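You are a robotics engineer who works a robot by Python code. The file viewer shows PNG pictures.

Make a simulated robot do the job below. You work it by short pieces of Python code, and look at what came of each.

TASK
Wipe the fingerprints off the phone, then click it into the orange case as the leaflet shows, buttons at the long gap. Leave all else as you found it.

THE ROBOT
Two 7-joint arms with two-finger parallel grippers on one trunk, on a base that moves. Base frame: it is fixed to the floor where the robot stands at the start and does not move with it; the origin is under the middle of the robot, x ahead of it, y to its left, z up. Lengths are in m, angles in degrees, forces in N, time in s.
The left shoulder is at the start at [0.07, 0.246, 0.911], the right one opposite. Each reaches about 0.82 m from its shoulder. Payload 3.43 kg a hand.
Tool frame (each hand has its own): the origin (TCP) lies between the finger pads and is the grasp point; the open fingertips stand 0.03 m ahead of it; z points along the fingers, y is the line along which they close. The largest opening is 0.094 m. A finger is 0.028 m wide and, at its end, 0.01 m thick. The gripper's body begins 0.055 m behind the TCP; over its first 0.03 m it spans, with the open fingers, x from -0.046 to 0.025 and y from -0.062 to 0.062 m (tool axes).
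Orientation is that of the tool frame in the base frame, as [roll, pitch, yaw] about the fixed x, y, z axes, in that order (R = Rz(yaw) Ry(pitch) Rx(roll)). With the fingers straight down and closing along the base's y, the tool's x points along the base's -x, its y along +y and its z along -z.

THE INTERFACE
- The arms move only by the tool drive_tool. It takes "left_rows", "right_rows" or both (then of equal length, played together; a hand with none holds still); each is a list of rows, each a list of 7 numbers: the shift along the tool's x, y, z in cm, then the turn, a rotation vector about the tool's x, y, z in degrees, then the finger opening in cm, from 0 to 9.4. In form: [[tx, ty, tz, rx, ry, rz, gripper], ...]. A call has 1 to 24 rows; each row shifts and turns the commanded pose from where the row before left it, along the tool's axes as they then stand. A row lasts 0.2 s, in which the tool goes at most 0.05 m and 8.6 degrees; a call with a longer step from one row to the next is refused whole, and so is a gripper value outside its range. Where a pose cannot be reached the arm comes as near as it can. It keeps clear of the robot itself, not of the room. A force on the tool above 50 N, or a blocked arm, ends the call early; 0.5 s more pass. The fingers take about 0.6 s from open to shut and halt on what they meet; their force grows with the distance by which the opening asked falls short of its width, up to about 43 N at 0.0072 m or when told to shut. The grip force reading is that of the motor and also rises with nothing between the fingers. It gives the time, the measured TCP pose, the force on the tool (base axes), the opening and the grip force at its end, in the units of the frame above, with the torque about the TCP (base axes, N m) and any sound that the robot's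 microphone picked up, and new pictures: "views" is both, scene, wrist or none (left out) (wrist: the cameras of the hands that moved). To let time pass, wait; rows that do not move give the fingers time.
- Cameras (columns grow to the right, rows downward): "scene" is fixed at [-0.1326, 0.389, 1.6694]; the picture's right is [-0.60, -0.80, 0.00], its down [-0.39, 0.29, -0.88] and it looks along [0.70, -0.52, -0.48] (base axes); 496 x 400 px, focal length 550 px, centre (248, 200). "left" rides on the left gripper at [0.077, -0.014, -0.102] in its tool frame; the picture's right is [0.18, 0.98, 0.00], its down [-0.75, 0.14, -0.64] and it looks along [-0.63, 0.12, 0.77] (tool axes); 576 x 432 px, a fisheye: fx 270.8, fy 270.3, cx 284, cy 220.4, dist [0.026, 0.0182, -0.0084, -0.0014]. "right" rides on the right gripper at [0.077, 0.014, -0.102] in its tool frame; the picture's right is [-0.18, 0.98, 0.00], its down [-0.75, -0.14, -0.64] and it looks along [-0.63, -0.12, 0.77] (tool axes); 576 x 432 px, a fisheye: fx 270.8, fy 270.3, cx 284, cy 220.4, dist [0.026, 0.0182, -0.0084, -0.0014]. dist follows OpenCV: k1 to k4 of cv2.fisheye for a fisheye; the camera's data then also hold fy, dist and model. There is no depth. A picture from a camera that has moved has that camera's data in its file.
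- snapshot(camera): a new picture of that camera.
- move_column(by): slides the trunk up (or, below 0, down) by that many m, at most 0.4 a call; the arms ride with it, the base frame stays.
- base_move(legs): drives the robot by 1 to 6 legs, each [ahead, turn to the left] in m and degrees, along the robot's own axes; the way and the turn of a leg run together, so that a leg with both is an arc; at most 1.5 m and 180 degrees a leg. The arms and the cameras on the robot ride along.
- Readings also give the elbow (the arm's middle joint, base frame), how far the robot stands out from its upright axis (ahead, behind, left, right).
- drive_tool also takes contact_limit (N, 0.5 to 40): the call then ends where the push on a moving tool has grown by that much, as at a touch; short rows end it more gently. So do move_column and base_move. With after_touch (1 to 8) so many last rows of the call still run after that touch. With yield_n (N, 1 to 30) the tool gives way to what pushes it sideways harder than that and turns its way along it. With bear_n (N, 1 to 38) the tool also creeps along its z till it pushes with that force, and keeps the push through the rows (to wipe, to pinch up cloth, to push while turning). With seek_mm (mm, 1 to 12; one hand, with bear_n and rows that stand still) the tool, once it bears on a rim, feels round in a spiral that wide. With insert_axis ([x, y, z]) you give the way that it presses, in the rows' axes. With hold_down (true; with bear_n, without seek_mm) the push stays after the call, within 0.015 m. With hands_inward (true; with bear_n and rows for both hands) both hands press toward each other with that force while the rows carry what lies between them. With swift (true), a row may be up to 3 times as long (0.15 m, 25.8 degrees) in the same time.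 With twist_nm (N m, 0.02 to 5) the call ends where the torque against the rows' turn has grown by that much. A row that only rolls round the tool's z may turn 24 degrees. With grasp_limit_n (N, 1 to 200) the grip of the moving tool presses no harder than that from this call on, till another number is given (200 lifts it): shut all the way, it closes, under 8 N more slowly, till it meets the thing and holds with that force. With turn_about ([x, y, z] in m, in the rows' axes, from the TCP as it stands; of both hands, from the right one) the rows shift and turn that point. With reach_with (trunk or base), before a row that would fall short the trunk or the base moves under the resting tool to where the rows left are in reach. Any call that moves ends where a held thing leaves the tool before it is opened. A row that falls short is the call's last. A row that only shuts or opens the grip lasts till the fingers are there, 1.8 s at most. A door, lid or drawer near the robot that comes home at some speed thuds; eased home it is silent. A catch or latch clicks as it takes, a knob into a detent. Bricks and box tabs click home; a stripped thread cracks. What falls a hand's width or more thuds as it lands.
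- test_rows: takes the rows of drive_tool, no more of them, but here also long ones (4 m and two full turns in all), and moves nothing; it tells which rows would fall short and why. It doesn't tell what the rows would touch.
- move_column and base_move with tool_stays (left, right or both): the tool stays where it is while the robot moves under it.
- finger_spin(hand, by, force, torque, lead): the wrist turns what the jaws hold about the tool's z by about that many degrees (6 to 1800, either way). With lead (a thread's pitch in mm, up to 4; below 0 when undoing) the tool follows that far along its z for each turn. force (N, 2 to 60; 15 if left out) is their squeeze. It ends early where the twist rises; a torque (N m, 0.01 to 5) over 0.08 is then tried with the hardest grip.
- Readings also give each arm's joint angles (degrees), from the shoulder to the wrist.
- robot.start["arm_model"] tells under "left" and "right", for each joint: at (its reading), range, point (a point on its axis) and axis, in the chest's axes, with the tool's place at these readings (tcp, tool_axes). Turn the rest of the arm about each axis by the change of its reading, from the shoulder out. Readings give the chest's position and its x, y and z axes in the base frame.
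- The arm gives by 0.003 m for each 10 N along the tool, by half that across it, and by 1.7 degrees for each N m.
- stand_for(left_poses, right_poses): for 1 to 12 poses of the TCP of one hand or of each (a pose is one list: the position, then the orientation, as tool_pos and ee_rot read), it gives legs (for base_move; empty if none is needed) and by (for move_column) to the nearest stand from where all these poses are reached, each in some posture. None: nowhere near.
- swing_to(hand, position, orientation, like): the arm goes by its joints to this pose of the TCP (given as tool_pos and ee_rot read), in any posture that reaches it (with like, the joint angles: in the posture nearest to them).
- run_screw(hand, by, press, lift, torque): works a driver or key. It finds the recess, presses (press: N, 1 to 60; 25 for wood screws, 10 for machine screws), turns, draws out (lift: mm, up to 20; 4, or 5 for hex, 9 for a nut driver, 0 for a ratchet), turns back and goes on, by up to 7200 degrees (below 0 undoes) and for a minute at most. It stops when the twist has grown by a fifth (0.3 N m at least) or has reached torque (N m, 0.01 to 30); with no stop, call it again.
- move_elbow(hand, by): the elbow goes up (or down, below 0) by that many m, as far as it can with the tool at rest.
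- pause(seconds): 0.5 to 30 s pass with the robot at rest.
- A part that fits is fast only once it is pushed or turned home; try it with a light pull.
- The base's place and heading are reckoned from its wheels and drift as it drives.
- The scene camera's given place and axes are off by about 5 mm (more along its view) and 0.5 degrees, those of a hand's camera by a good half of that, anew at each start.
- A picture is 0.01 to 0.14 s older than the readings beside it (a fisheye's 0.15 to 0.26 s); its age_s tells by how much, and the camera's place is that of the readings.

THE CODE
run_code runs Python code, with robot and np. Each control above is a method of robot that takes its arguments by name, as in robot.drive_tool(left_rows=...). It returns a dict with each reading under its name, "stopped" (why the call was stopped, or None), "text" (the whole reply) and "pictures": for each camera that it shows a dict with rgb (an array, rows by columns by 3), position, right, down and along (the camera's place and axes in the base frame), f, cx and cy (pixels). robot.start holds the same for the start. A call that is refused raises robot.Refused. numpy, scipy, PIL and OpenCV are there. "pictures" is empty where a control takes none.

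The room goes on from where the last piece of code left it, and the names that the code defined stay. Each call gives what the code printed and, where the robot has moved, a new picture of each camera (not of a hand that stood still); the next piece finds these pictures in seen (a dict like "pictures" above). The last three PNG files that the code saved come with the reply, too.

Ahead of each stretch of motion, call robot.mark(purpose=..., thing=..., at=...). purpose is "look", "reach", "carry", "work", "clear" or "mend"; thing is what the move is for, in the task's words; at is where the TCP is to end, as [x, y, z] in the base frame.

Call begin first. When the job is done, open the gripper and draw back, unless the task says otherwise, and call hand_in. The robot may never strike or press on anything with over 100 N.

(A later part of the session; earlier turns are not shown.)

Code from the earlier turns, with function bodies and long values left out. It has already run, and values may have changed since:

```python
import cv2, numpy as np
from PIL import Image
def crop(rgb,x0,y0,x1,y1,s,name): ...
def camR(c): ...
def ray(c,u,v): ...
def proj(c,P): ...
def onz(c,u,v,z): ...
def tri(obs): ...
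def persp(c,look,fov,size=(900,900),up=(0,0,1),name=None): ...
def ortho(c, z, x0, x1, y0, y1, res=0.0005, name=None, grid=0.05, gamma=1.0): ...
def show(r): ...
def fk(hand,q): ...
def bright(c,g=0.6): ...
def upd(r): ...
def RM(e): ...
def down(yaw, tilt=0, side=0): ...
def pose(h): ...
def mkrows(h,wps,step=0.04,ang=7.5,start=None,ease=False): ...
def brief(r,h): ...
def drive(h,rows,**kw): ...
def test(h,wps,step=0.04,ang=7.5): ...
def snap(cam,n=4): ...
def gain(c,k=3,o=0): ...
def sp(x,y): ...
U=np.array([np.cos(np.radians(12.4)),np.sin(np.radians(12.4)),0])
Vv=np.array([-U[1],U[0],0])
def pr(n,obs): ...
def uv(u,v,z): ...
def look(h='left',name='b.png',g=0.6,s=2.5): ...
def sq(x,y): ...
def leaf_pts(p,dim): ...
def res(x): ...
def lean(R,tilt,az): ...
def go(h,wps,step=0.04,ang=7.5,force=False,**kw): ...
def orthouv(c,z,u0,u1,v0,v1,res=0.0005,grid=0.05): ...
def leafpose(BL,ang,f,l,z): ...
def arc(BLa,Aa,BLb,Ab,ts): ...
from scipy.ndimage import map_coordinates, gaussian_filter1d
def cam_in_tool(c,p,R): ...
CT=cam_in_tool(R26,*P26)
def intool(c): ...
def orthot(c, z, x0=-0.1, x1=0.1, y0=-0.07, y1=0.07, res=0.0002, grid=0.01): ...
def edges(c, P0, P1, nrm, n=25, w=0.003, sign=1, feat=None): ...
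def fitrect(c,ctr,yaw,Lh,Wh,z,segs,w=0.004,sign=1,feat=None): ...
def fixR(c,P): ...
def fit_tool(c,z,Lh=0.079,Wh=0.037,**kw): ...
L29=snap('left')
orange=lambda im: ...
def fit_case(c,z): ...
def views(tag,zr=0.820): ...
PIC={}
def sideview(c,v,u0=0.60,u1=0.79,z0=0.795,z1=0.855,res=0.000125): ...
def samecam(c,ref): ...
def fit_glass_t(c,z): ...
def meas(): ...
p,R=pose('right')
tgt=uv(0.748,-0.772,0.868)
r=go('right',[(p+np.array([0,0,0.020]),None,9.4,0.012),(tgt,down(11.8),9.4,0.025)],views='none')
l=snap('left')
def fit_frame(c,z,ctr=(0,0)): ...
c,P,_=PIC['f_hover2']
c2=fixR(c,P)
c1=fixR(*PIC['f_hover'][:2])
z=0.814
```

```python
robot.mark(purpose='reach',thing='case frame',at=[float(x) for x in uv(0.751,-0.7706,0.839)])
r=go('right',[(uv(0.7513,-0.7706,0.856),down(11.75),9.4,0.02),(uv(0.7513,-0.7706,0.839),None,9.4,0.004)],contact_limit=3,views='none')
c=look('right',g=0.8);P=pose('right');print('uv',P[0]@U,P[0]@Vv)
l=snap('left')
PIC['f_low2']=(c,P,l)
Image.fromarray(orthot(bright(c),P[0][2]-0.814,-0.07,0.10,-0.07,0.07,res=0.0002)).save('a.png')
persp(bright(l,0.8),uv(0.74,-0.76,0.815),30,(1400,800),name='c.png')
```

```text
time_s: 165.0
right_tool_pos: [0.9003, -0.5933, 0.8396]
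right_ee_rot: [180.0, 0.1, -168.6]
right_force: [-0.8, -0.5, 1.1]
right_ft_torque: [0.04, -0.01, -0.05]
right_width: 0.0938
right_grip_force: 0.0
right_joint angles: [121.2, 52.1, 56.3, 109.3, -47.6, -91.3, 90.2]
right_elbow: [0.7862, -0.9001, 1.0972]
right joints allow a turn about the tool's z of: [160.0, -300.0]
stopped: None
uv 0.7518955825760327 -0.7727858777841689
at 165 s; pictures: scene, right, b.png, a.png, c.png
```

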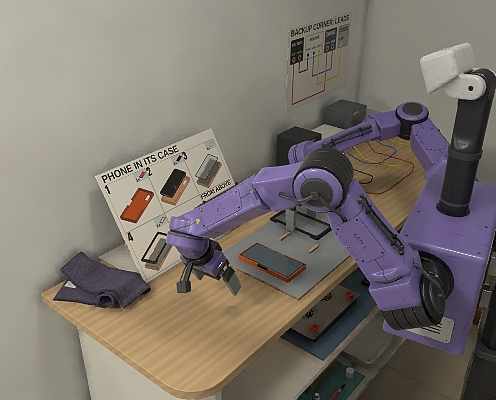

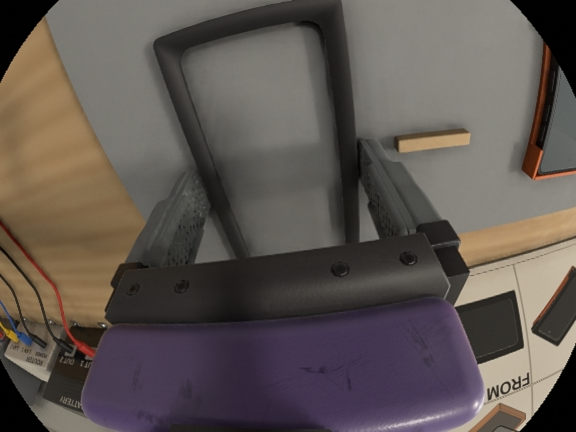

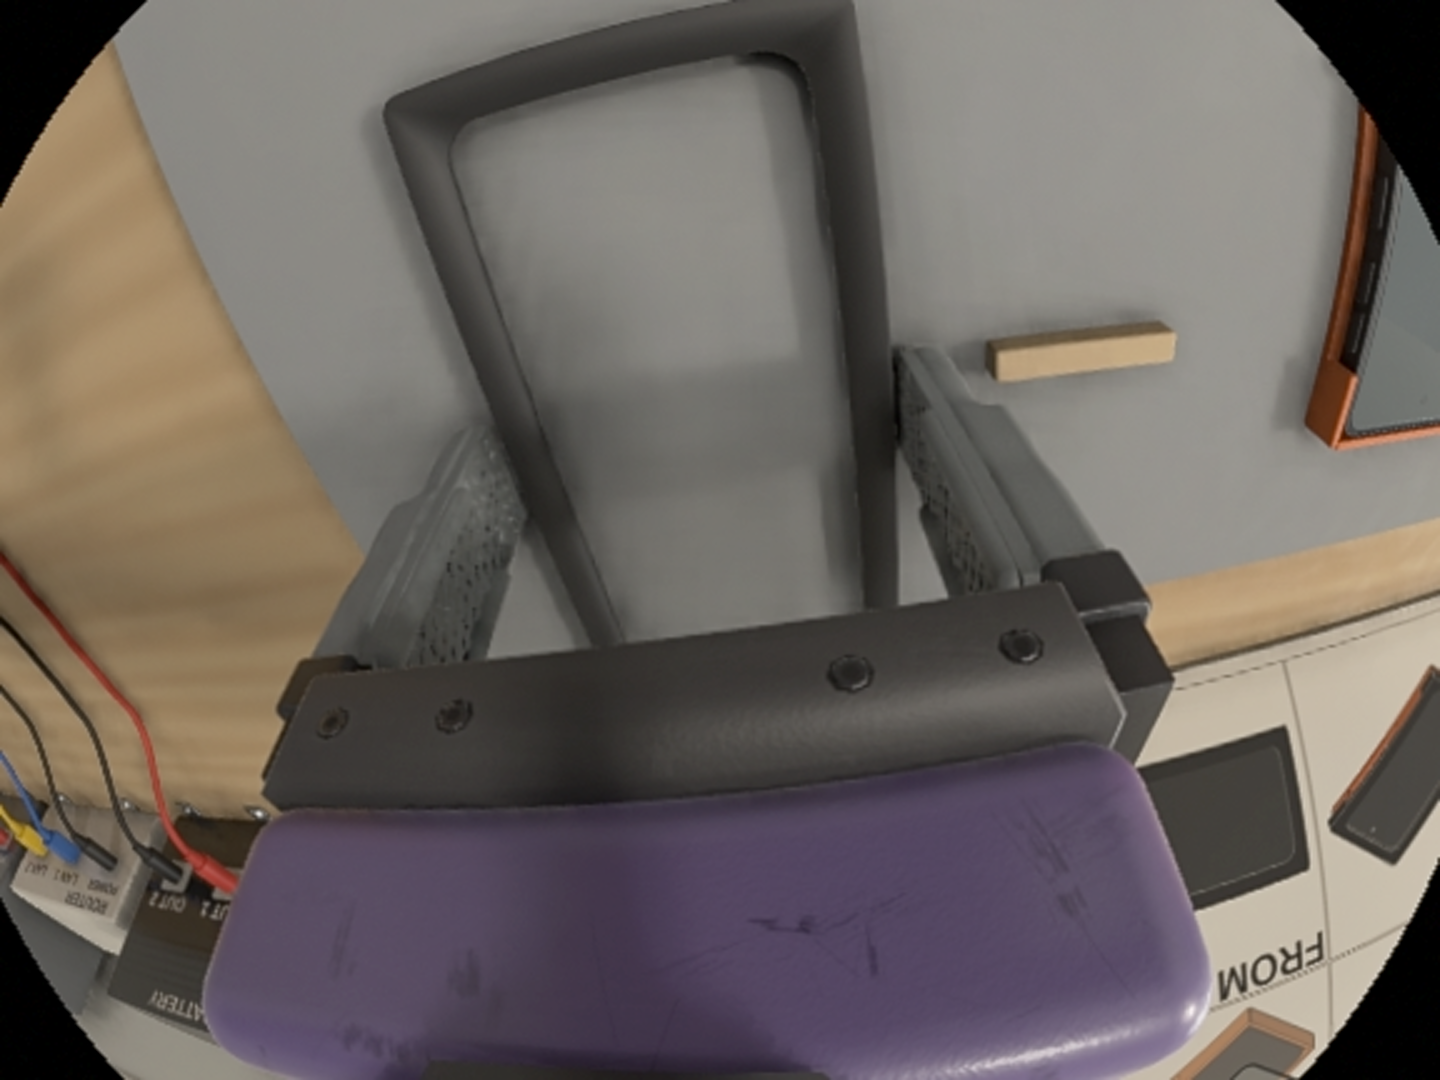

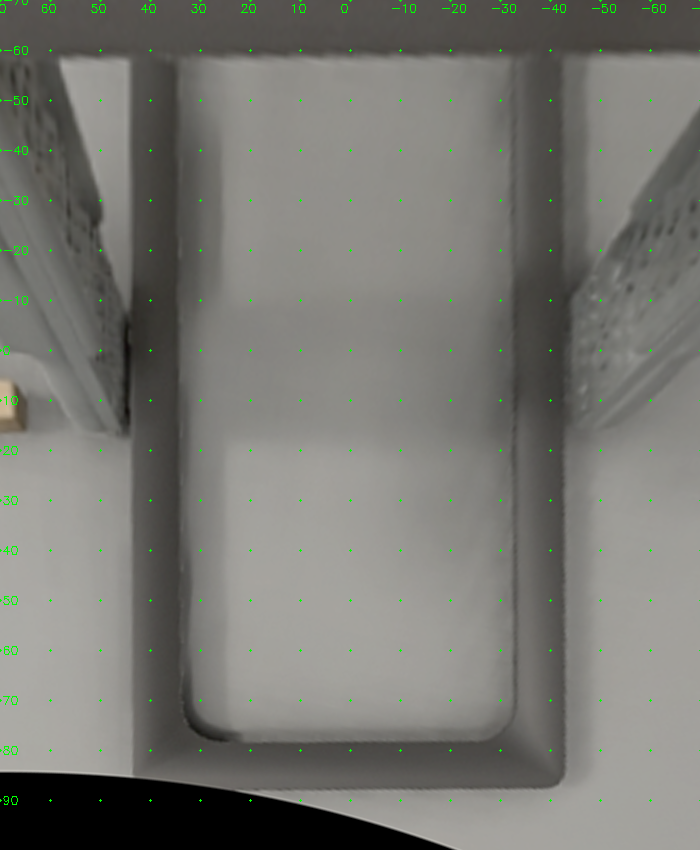

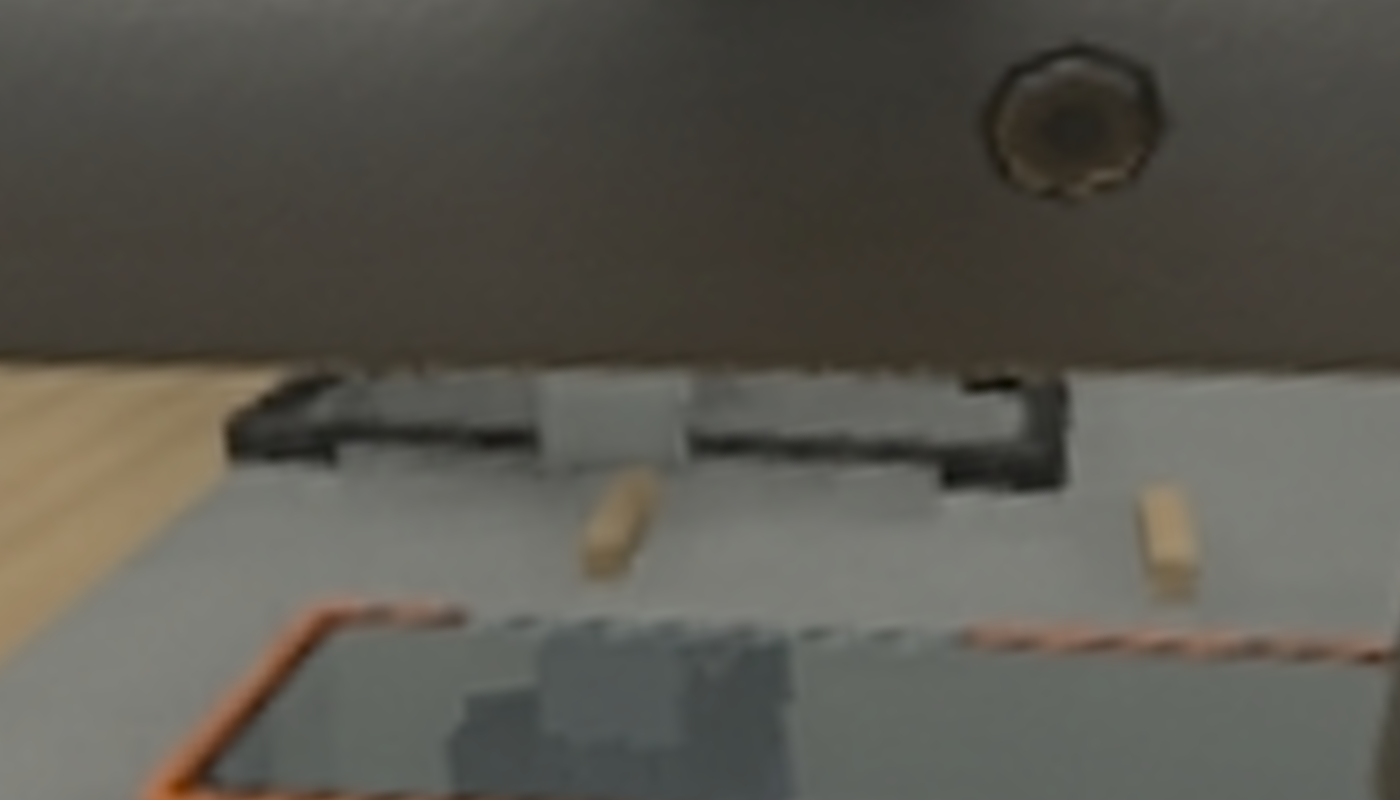

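```python
p,R=pose('right')
robot.mark(purpose='reach',thing='case frame',at=[float(x) for x in p])
r=drive('right',[[0,0,0,0,0,0,0]],grasp_limit_n=20,views='none')
c=look('right',g=0.8);P=pose('right')
def fit_frame(c,z):
    return fitrect(intool(c),(0,0),180,0.0865,0.0437,z,dict(bot=(-.01,.03),left=(-.075,-0.02),right=(-.075,-.02),left2=(0.03,0.055),right2=(0.03,0.055)),w=0.003,sign=1)
fit_frame(c,0.026)
PIC['f_grip']=(c,P,snap('left'))
persp(bright(PIC['f_grip'][2],0.8),uv(0.74,-0.76,0.815),30,(1400,800),name='c.png')
```

```text
time_s: 166.0
right_tool_pos: [0.9005, -0.5933, 0.8395]
right_ee_rot: [-180.0, 0.0, -168.2]
right_force: [0.1, 0.4, 1.2]
right_mean force: [-0.2, -0.07, 0.24]
right_ft_torque: [0.0, -0.08, -0.01]
right_width: 0.0889
right_grip_force: 21.0
right_joint angles: [121.2, 52.1, 56.2, 109.2, -47.6, -91.3, 89.8]
right_elbow: [0.7862, -0.9001, 1.0972]
right joints allow a turn about the tool's z of: [160.0, -300.0]
stopped: None
bot dist at mid 88.19 mm (s=10), at 0 88.24, slope -0.24 deg, rms 0.04 n=22
left dist at mid 44.39 mm (s=-48), at 0 44.42, slope 0.03 deg, rms 0.05 n=24
right dist at mid 43.96 mm (s=-48), at 0 43.98, slope 0.02 deg, rms 0.05 n=25
left2 dist at mid 44.45 mm (s=42), at 0 44.83, slope -0.51 deg, rms 0.11 n=23
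right2 dist at mid 43.87 mm (s=42), at 0 43.76, slope 0.15 deg, rms 0.04 n=25
at 166 s; pictures: scene, right, b.png, c.png
```

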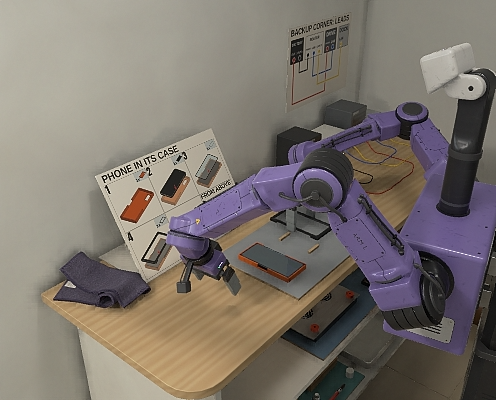

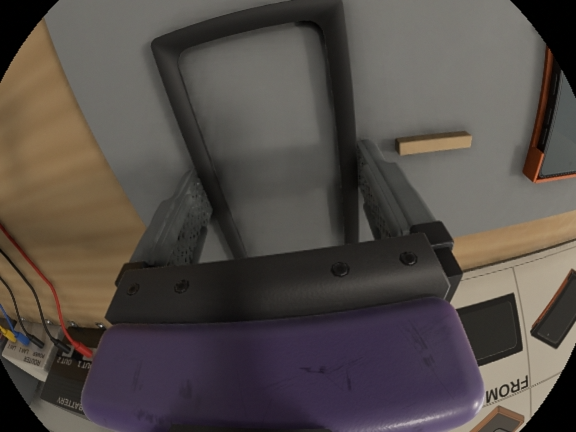

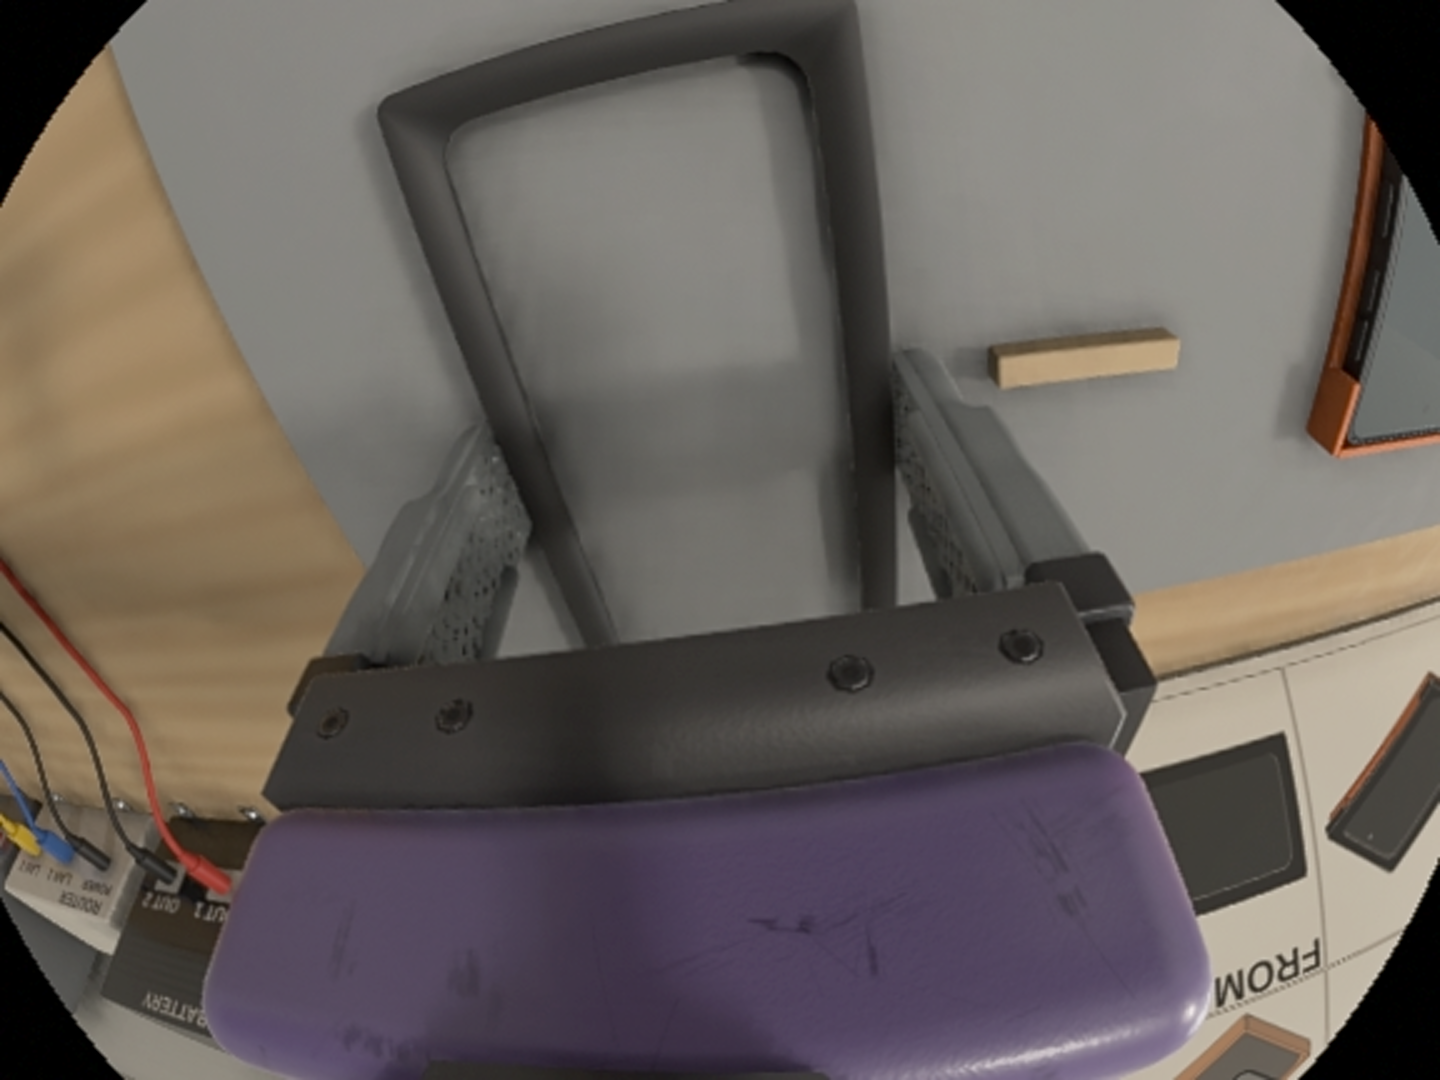

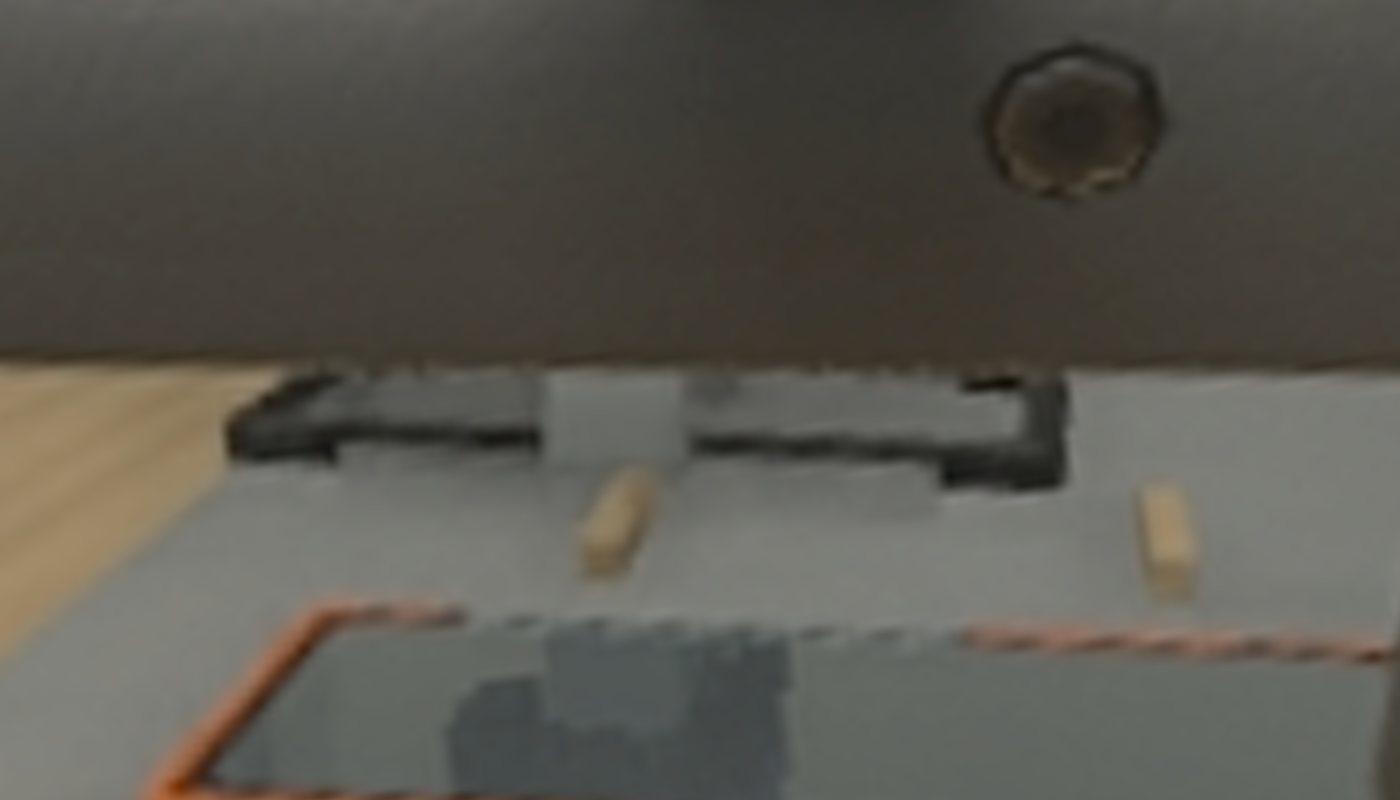

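```python
p,R=pose('right')
tgt=uv(0.6973,-0.5527,0.861)
robot.mark(purpose='carry',thing='case frame',at=[float(x) for x in uv(0.6973,-0.5527,0.848)])
r=go('right',[(p+np.array([0,0,0.02]),None,None,0.01),(uv(0.745,-0.745,0.873),None,None,0.02),(uv(0.700,-0.57,0.874),down(12.65),None,0.032),(tgt,down(12.65),None,0.009)],views='none')
c=look('right',g=0.8);P=pose('right');print('uv',P[0]@U,P[0]@Vv)
l=snap('left');PIC['f_over']=(c,P,l)
fit_frame(c,0.0268)
Image.fromarray(orthot(bright(c),P[0][2]-0.8205,-0.08,0.10,-0.06,0.06,res=0.00016)).save('a.png')
persp(bright(l,0.8),uv(0.705,-0.56,0.825),36,(1400,800),name='c.png')
```

```text
time_s: 169.0
right_tool_pos: [0.7997, -0.3887, 0.8616]
right_ee_rot: [179.6, 0.2, -167.2]
right_force: [-0.3, -0.5, -0.1]
right_ft_torque: [0.0, -0.02, 0.0]
right_width: 0.0889
right_grip_force: 20.6
right_joint angles: [118.3, 14.5, 64.7, 93.1, -37.3, -86.2, 105.2]
right_elbow: [0.789, -0.7117, 1.1373]
right joints allow a turn about the tool's z of: [110.0, -320.0]
stopped: None
uv 0.6975771993139966 -0.5513563557239914
bot dist at mid 88.28 mm (s=10), at 0 88.30, slope -0.15 deg, rms 0.04 n=23
left dist at mid 44.74 mm (s=-48), at 0 44.80, slope 0.07 deg, rms 0.04 n=23
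right dist at mid 44.17 mm (s=-48), at 0 44.18, slope 0.02 deg, rms 0.04 n=24
left2 dist at mid 44.71 mm (s=42), at 0 44.78, slope -0.10 deg, rms 0.14 n=25
right2 dist at mid 44.06 mm (s=42), at 0 43.88, slope 0.25 deg, rms 0.04 n=25
at 169 s; pictures: scene, right, b.png, a.png, c.png
```

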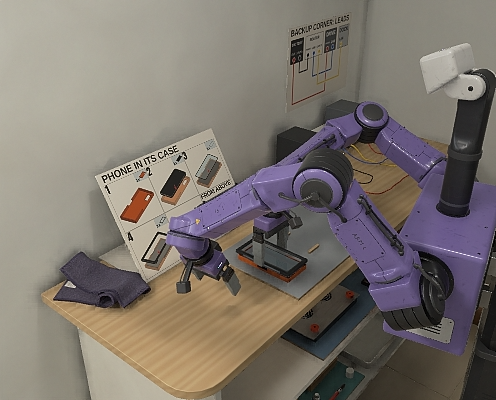

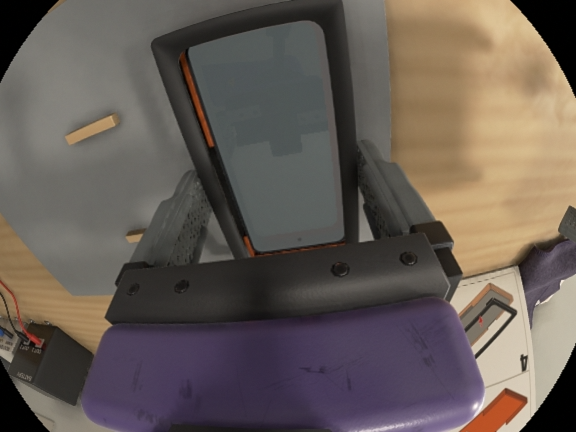

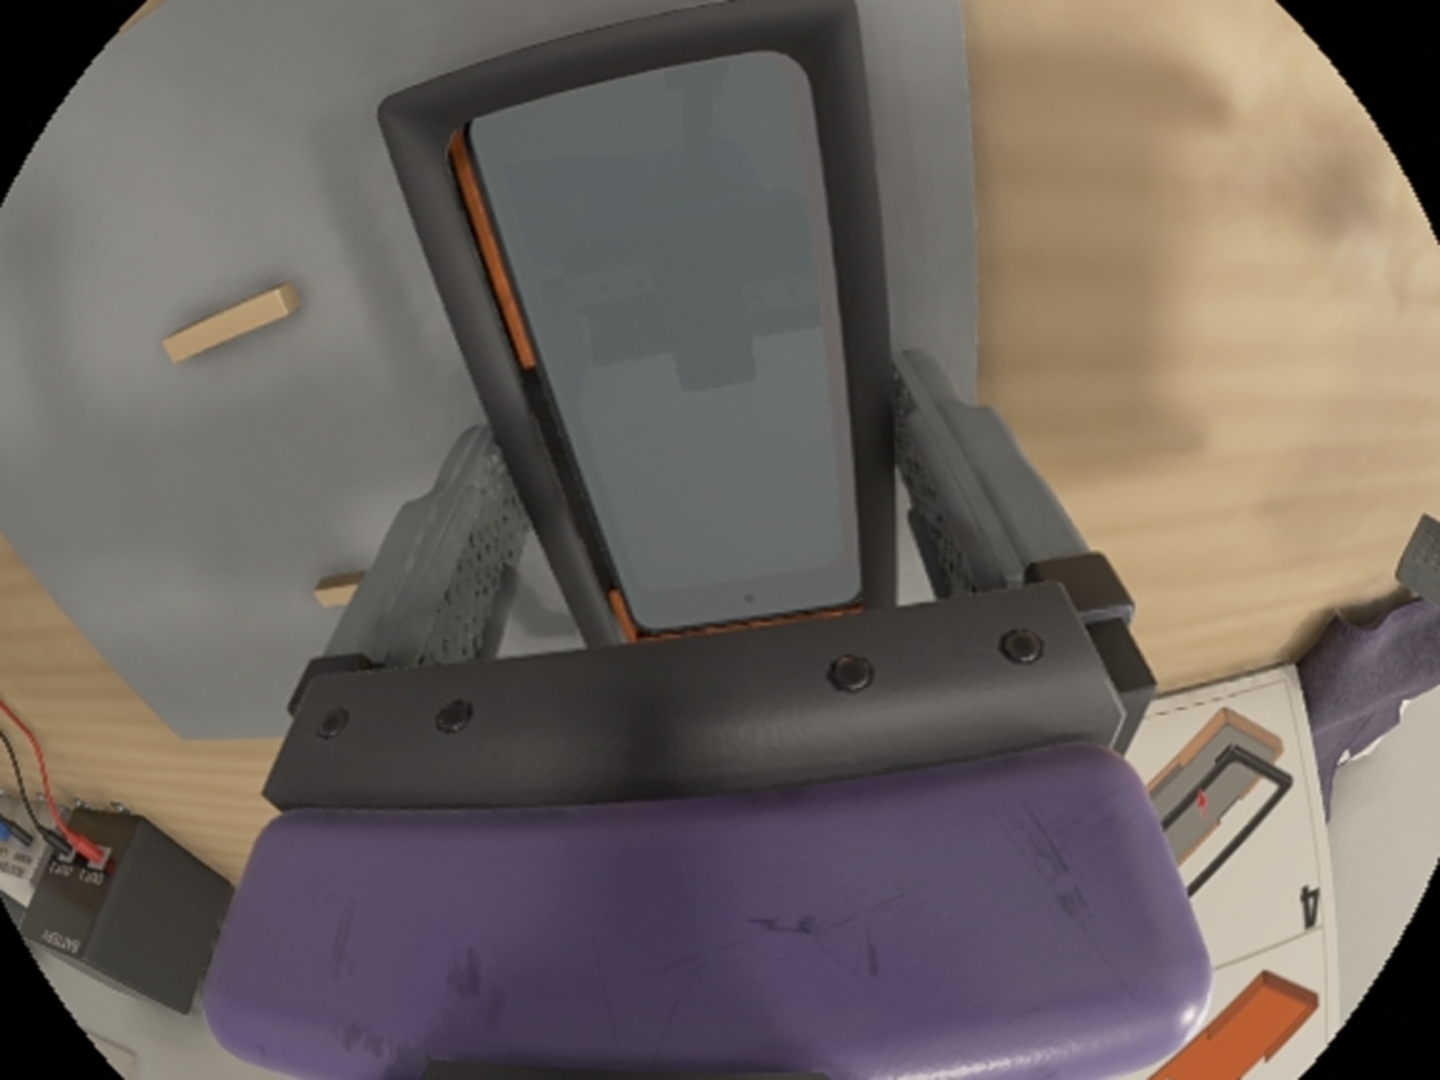

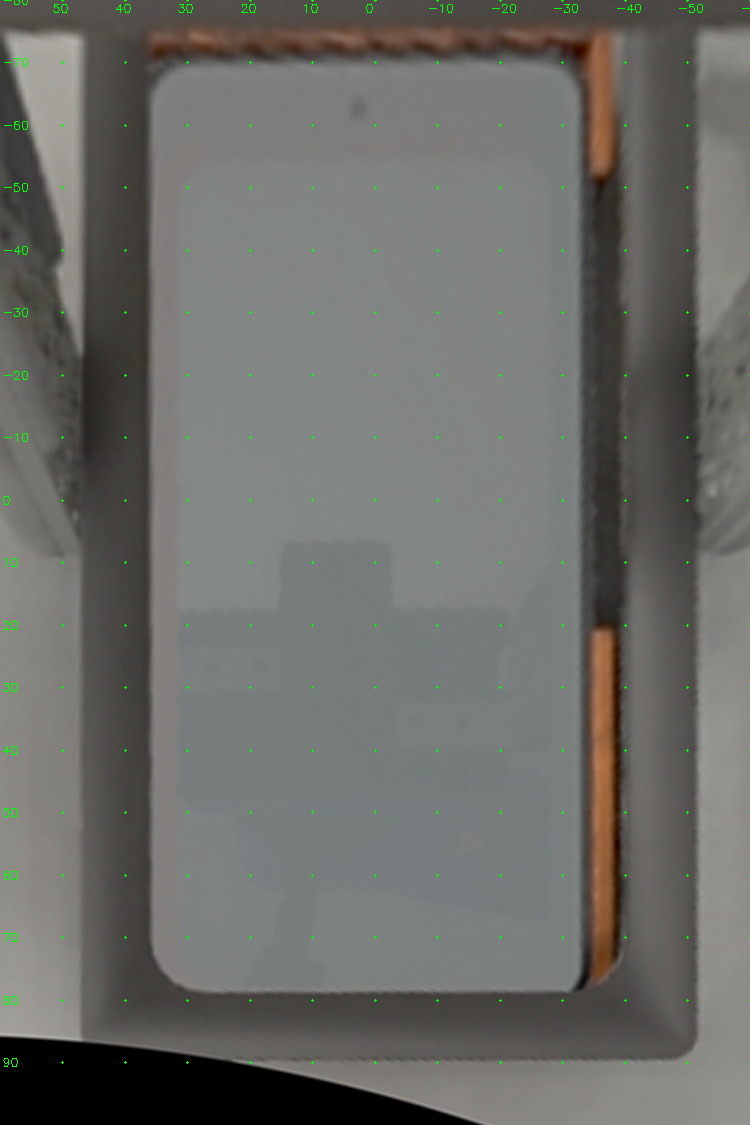

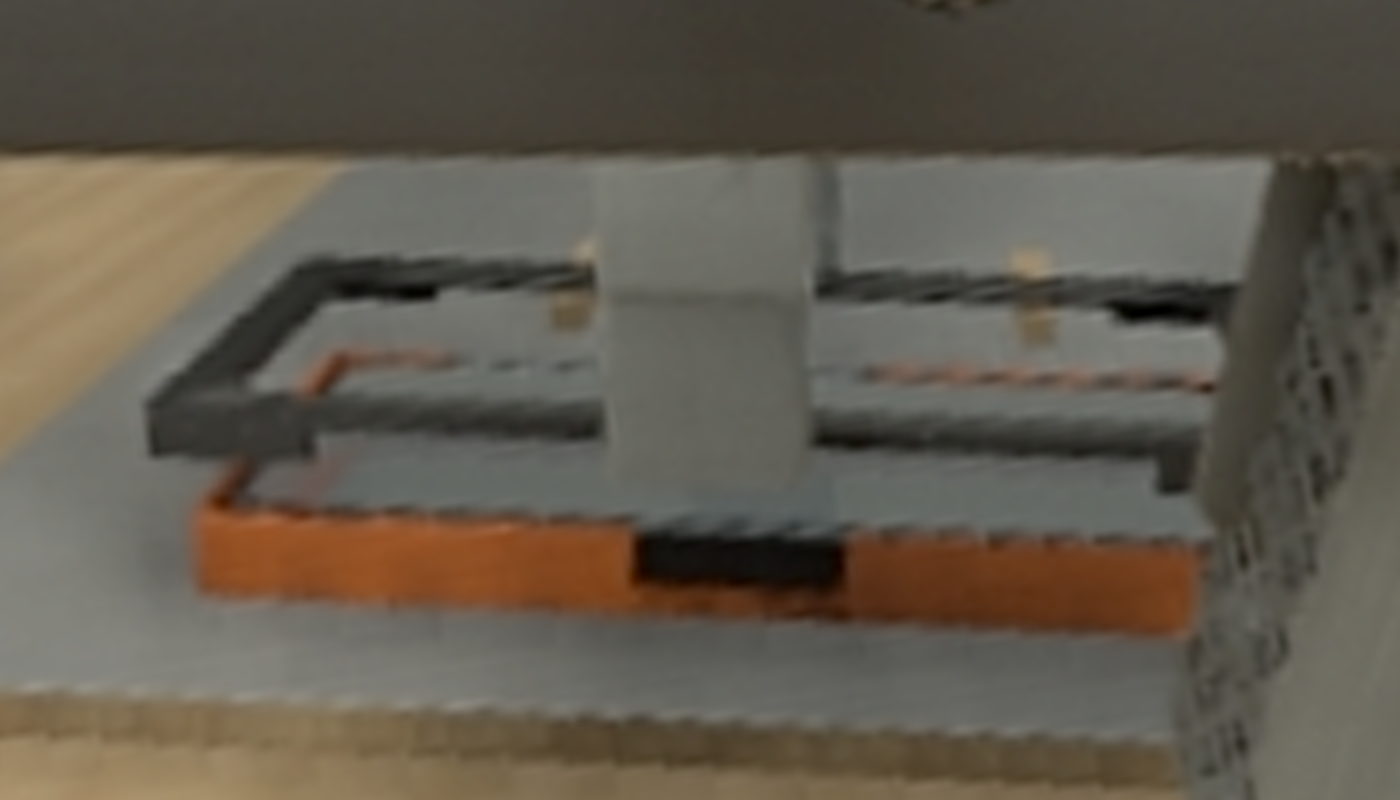

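```python
c,P,l=PIC['f_over']
lc=samecam(bright(l,0.8),L29)
print('left cam uv',lc['position']@U,lc['position']@Vv,lc['position'][2])
Image.fromarray(np.vstack([sideview(lc,-0.513,u0=0.61,u1=0.80,z1=0.845),sideview(lc,-0.5092,u0=0.61,u1=0.80,z1=0.845)])).save('c.png')
c0,P0,_=PIC['g_lift']
a=orthot(bright(c0),P0[0][2]-0.820,-0.13,0.10,-0.19,0.09,res=0.00033)
b=orthot(bright(c),P[0][2]-0.820,-0.13,0.10,-0.19,0.09,res=0.00033)
Image.fromarray(np.hstack([a,b])).save('a.png')
print(CT)
```

```text
left cam uv 0.6678986585137727 -0.21739271366700133 0.9444
{'position': array([ 0.0758,  0.0173, -0.103 ]), 'right': array([-1.83937558e-01,  9.82982248e-01,  3.52277270e-04]), 'down': array([-0.75341213, -0.14070081, -0.64228108]), 'along': array([-0.63127036, -0.11840814,  0.76649429]), 'f': 270.8, 'cx': 284.0, 'cy': 220.4, 'fy': 270.3, 'dist': array([ 0.026 ,  0.0182, -0.0084, -0.0014]), 'model': 'fisheye', 'age_s': 0.222, 'rgb': array([[[0, 0, 0],
        [0, 0, 0],
        [0, 0, 0],
        ...,
        [0, 0, 0],
        [0, 0, 0],
        [0, 0, 0]],

       [[0, 0, 0],
        [0, 0, 0],
        [0, 0, 0],
        ...,
        [0, 0, 0],
        [1, 1, 1],
        [0, 0, 0]],

       [[0, 0, 0],
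        [0, 0, 0],
        [0, 1, 0],
        ...,
        [0, 0, 0],
        [0, 0, 0],
        [0, 0, 0]],

       ...,

       [[0, 0, 0],
        [0, 0, 0],
        [0, 0, 0],
        ...,
        [0, 0, 0],
        [0, 0, 0],
        [0, 0, 0]],

       [[0, 0, 0],
        [0, 0, 0],
        [0, 0, 0],
        ...,
        [0, 0, 0],
        [0, 0, 0],
        [0, 0, 0]],

       [[0, 0, 0],
        [0, 0, 0],
        [0, 0, 0],
        ...,
        [0, 0, 0],
        [1, 0, 1],
        [0, 0, 0]]], shape=(432, 576, 3), dtype=uint8), 'rgbf': array([[[0.25, 0.25, 0.  ],
        [0.  , 0.25, 0.25],
        [0.25, 0.5 , 0.5 ],
        ...,
        [0.  , 0.  , 0.25],
        [0.  , 0.5 , 0.5 ],
        [0.25, 0.25, 0.25]],

       [[0.25, 0.  , 0.25],
        [0.5 , 0.25, 0.25],
        [0.5 , 0.25, 0.5 ],
        ...,
        [0.  , 0.25, 0.25],
        [1.  , 1.  , 0.75],
        [0.25, 0.5 , 0.  ]],

       [[0.5 , 0.25, 0.  ],
        [0.5 , 0.25, 0.5 ],
        [0.5 , 0.75, 0.5 ],
        ...,
        [0.  , 0.  , 0.  ],
        [0.  , 0.25, 0.25],
        [0.5 , 0.5 , 0.25]],

       ...,

       [[0.5 , 0.  , 0.25],
        [0.25, 0.  , 0.25],
        [0.25, 0.25, 0.5 ],
        ...,
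        [0.  , 0.  , 0.25],
        [0.  , 0.  , 0.25],
        [0.5 , 0.5 , 0.5 ]],

       [[0.25, 0.5 , 0.5 ],
        [0.  , 0.  , 0.  ],
        [0.25, 0.  , 0.5 ],
        ...,
        [0.  , 0.25, 0.25],
        [0.  , 0.25, 0.5 ],
        [0.25, 0.25, 0.25]],

       [[0.25, 0.25, 0.25],
        [0.25, 0.25, 0.  ],
        [0.25, 0.  , 0.5 ],
        ...,
        [0.5 , 0.  , 0.5 ],
        [0.75, 0.5 , 0.75],
        [0.25, 0.  , 0.  ]]], shape=(432, 576, 3), dtype=float32)}
at 169 s; pictures: c.png, a.png
```

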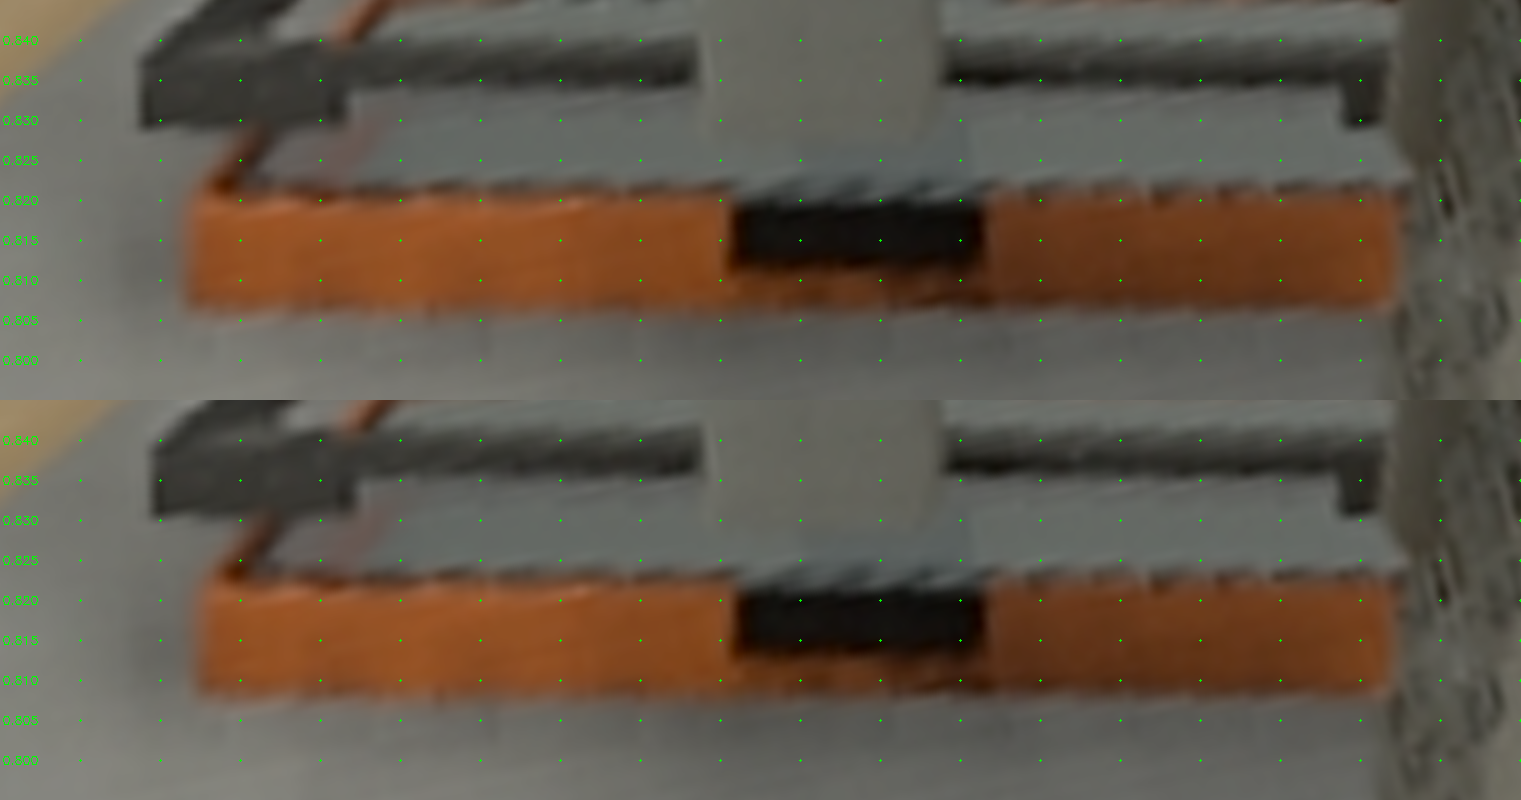

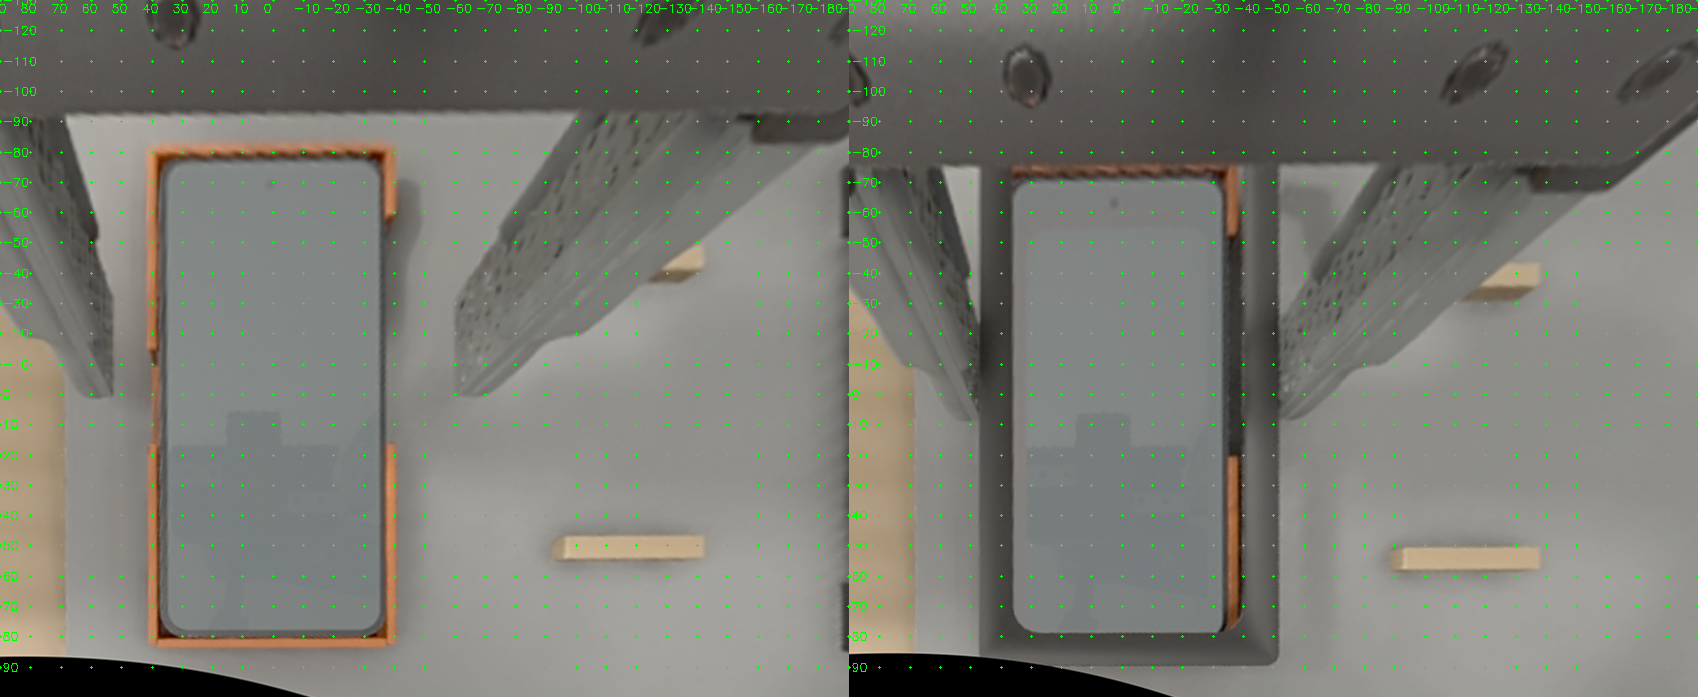

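```python
from scipy.optimize import least_squares
from scipy.ndimage import gaussian_filter
c0,P0,_=PIC['g_lift']; c0t=intool(c0)
# case frame in g_lift tool axes
z0=P0[0][2]-0.8205; ctr0=np.array([0.00062,0.00052,z0])
fit_case(c0,z0)
def grid(x0,x1,y0,y1,z,s=0.0004):
    X,Y=np.meshgrid(np.arange(x0,x1,s),np.arange(y0,y1,s));return np.stack([X.ravel(),Y.ravel(),np.full(X.size,z)],1)
def samp(g,m): return map_coordinates(g,[m[:,1],m[:,0]],order=1)
def feats(c,zt):
    ct=intool(c);o={}
    im=c['rgbf']
    # near wall end
    E=edges(ct,(0.018,-0.0372,zt),(0.018,-0.0392,zt),(1,0,0),n=7,w=0.005,sign=1,feat=orange);o['end_x']=np.median(E[:,0])
    E=edges(ct,(0.024,-0.0365,zt),(0.068,-0.0365,zt),(0,-1,0),n=30,w=0.003,sign=1,feat=orange);k=np.polyfit(E[:,0]-0.046,E[:,1],1);o['in_y46']=k[1];o['slope']=np.degrees(k[0])/1e3
    E=edges(ct,(-0.060,-0.0365,zt),(-0.068,-0.0365,zt),(0,-1,0),n=10,w=0.003,sign=1,feat=orange);o['in_y-64']=np.median(E[:,1])
    E=edges(ct,(-0.05,-0.0345,zt),(0.065,-0.0345,zt),(0,1,0),n=60,w=0.003,sign=1,feat=lambda i:i[...,2]);k=np.polyfit(E[:,0],E[:,1],1);o['gl_y0']=k[1];o['gl_slope']=np.degrees(k[0])/1e3
    G=grid(-0.074,-0.058,-0.004,0.007,zt+0.0024,0.0001);v=samp(gaussian_filter(im.mean(2),0.8),proj(ct,G))
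    return {k:round(float(v)*1e3,2) for k,v in o.items()}
print('ref',feats(c0,z0))
c,P,l=PIC['f_over']
for dz in (0,0.002,0.003): print(dz,feats(c,P[0][2]-0.8205+dz))
def dotpx(c,guess,zt):
    ct=intool(c);m=proj(ct,np.array([[guess[0],guess[1],zt]]))[0];g=c['rgbf'].mean(2)
    x,y=int(round(m[0])),int(round(m[1]));W=g[y-3:y+4,x-3:x+4];w=np.clip(np.median(W)-W-2,0,None)
    yy,xx=np.mgrid[y-3:y+4,x-3:x+4];return (w*xx).sum()/w.sum(),(w*yy).sum()/w.sum()
def onz(ct,px,z):
    d=ray(ct,*px);return ct['position']+d*(z-ct['position'][2])/d[2]
d0=dotpx(c0,(-0.0692,0.001),z0);print(d0,onz(c0t,d0,z0+0.0024)*1e3)
d1=dotpx(c,(-0.0625,0.0027),P[0][2]-0.8205)
for dz in (0,0.002,0.003,0.004): print(dz,d1,onz(intool(c),d1,P[0][2]-0.8205+dz+0.0024)*1e3)
```

```text
bot dist at mid 83.51 mm (s=-0), at 0 83.51, slope -0.19 deg, rms 0.04 n=25
left dist at mid 40.23 mm (s=-50), at 0 40.17, slope -0.07 deg, rms 0.04 n=25
right dist at mid 41.09 mm (s=-50), at 0 41.17, slope 0.09 deg, rms 0.04 n=25
right2 dist at mid 41.33 mm (s=52), at 0 41.99, slope -0.73 deg, rms 0.02 n=21
ref {'end_x': 16.55, 'in_y46': -37.18, 'slope': -0.3, 'in_y-64': -36.75, 'gl_y0': -35.02, 'gl_slope': -0.12}
0 {'end_x': 20.7, 'in_y46': -34.79, 'slope': -0.11, 'in_y-64': -34.55, 'gl_y0': -32.81, 'gl_slope': -0.06}
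0.002 {'end_x': 20.0, 'in_y46': -35.51, 'slope': -0.16, 'in_y-64': -35.27, 'gl_y0': -33.52, 'gl_slope': -0.08}
0.003 {'end_x': 19.6, 'in_y46': -35.87, 'slope': -0.12, 'in_y-64': -35.65, 'gl_y0': -33.87, 'gl_slope': -0.06}
(np.float64(297.49873750874633), np.float64(230.6388888920999)) [-70.96394815   0.91637429  59.8       ]
0 (np.float64(299.1768867332089), np.float64(239.03301883431337)) [-64.93108414   2.50880881  43.5       ]
0.002 (np.float64(299.1768867332089), np.float64(239.03301883431337)) [-66.85232761   2.30688129  45.5       ]
0.003 (np.float64(299.1768867332089), np.float64(239.03301883431337)) [-67.81294935   2.20591753  46.5       ]
0.004 (np.float64(299.1768867332089), np.float64(239.03301883431337)) [-68.77357108   2.10495376  47.5       ]
at 169 s; pictures: none, as the robot has not moved
```

```python
def align(tag):
    c=look('right',g=0.8);P=pose('right');print('uv',round(P[0]@U,4),round(P[0]@Vv,4))
    l=snap('left');PIC[tag]=(c,P,l)
    fit_frame(c,0.0268)
    lc=samecam(bright(l,0.8),L29)
    Image.fromarray(np.vstack([sideview(lc,-0.513,u0=0.61,u1=0.80,z1=0.845),sideview(lc,-0.5092,u0=0.61,u1=0.80,z1=0.845)])).save('c.png')
    Image.fromarray(orthot(bright(c),P[0][2]-0.8205+0.003,-0.08,0.10,-0.16,0.08,res=0.0002)).save('a.png')
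r=drive('right',[[0.085,0.105,0.3,0.15,0,0,0],[0.085,0.105,0.3,0.15,0,0,0],[0,0,0.2,0,0,0,0]],contact_limit=4,views='none')
align('f_near')
```

```text
time_s: 170.1
right_tool_pos: [0.7982, -0.3865, 0.8533]
right_ee_rot: [-179.8, 0.0, -167.2]
right_force: [-0.2, 0.0, 1.7]
right_ft_torque: [-0.1, 0.08, -0.04]
right_width: 0.0889
right_grip_force: 20.4
right_joint angles: [117.8, 13.4, 64.0, 92.5, -37.6, -85.7, 105.3]
right_elbow: [0.7879, -0.7131, 1.1337]
right joints allow a turn about the tool's z of: [100.0, -320.0]
stopped: None
uv 0.6966 -0.5489
bot dist at mid 88.29 mm (s=10), at 0 88.31, slope -0.15 deg, rms 0.05 n=23
left dist at mid 44.78 mm (s=-48), at 0 44.83, slope 0.06 deg, rms 0.05 n=25
right dist at mid 44.19 mm (s=-48), at 0 44.17, slope -0.02 deg, rms 0.05 n=24
left2 dist at mid 44.79 mm (s=42), at 0 44.83, slope -0.05 deg, rms 0.14 n=24
right2 dist at mid 44.06 mm (s=42), at 0 43.82, slope 0.33 deg, rms 0.02 n=20
at 170 s; pictures: scene, right, b.png, c.png, a.png
```

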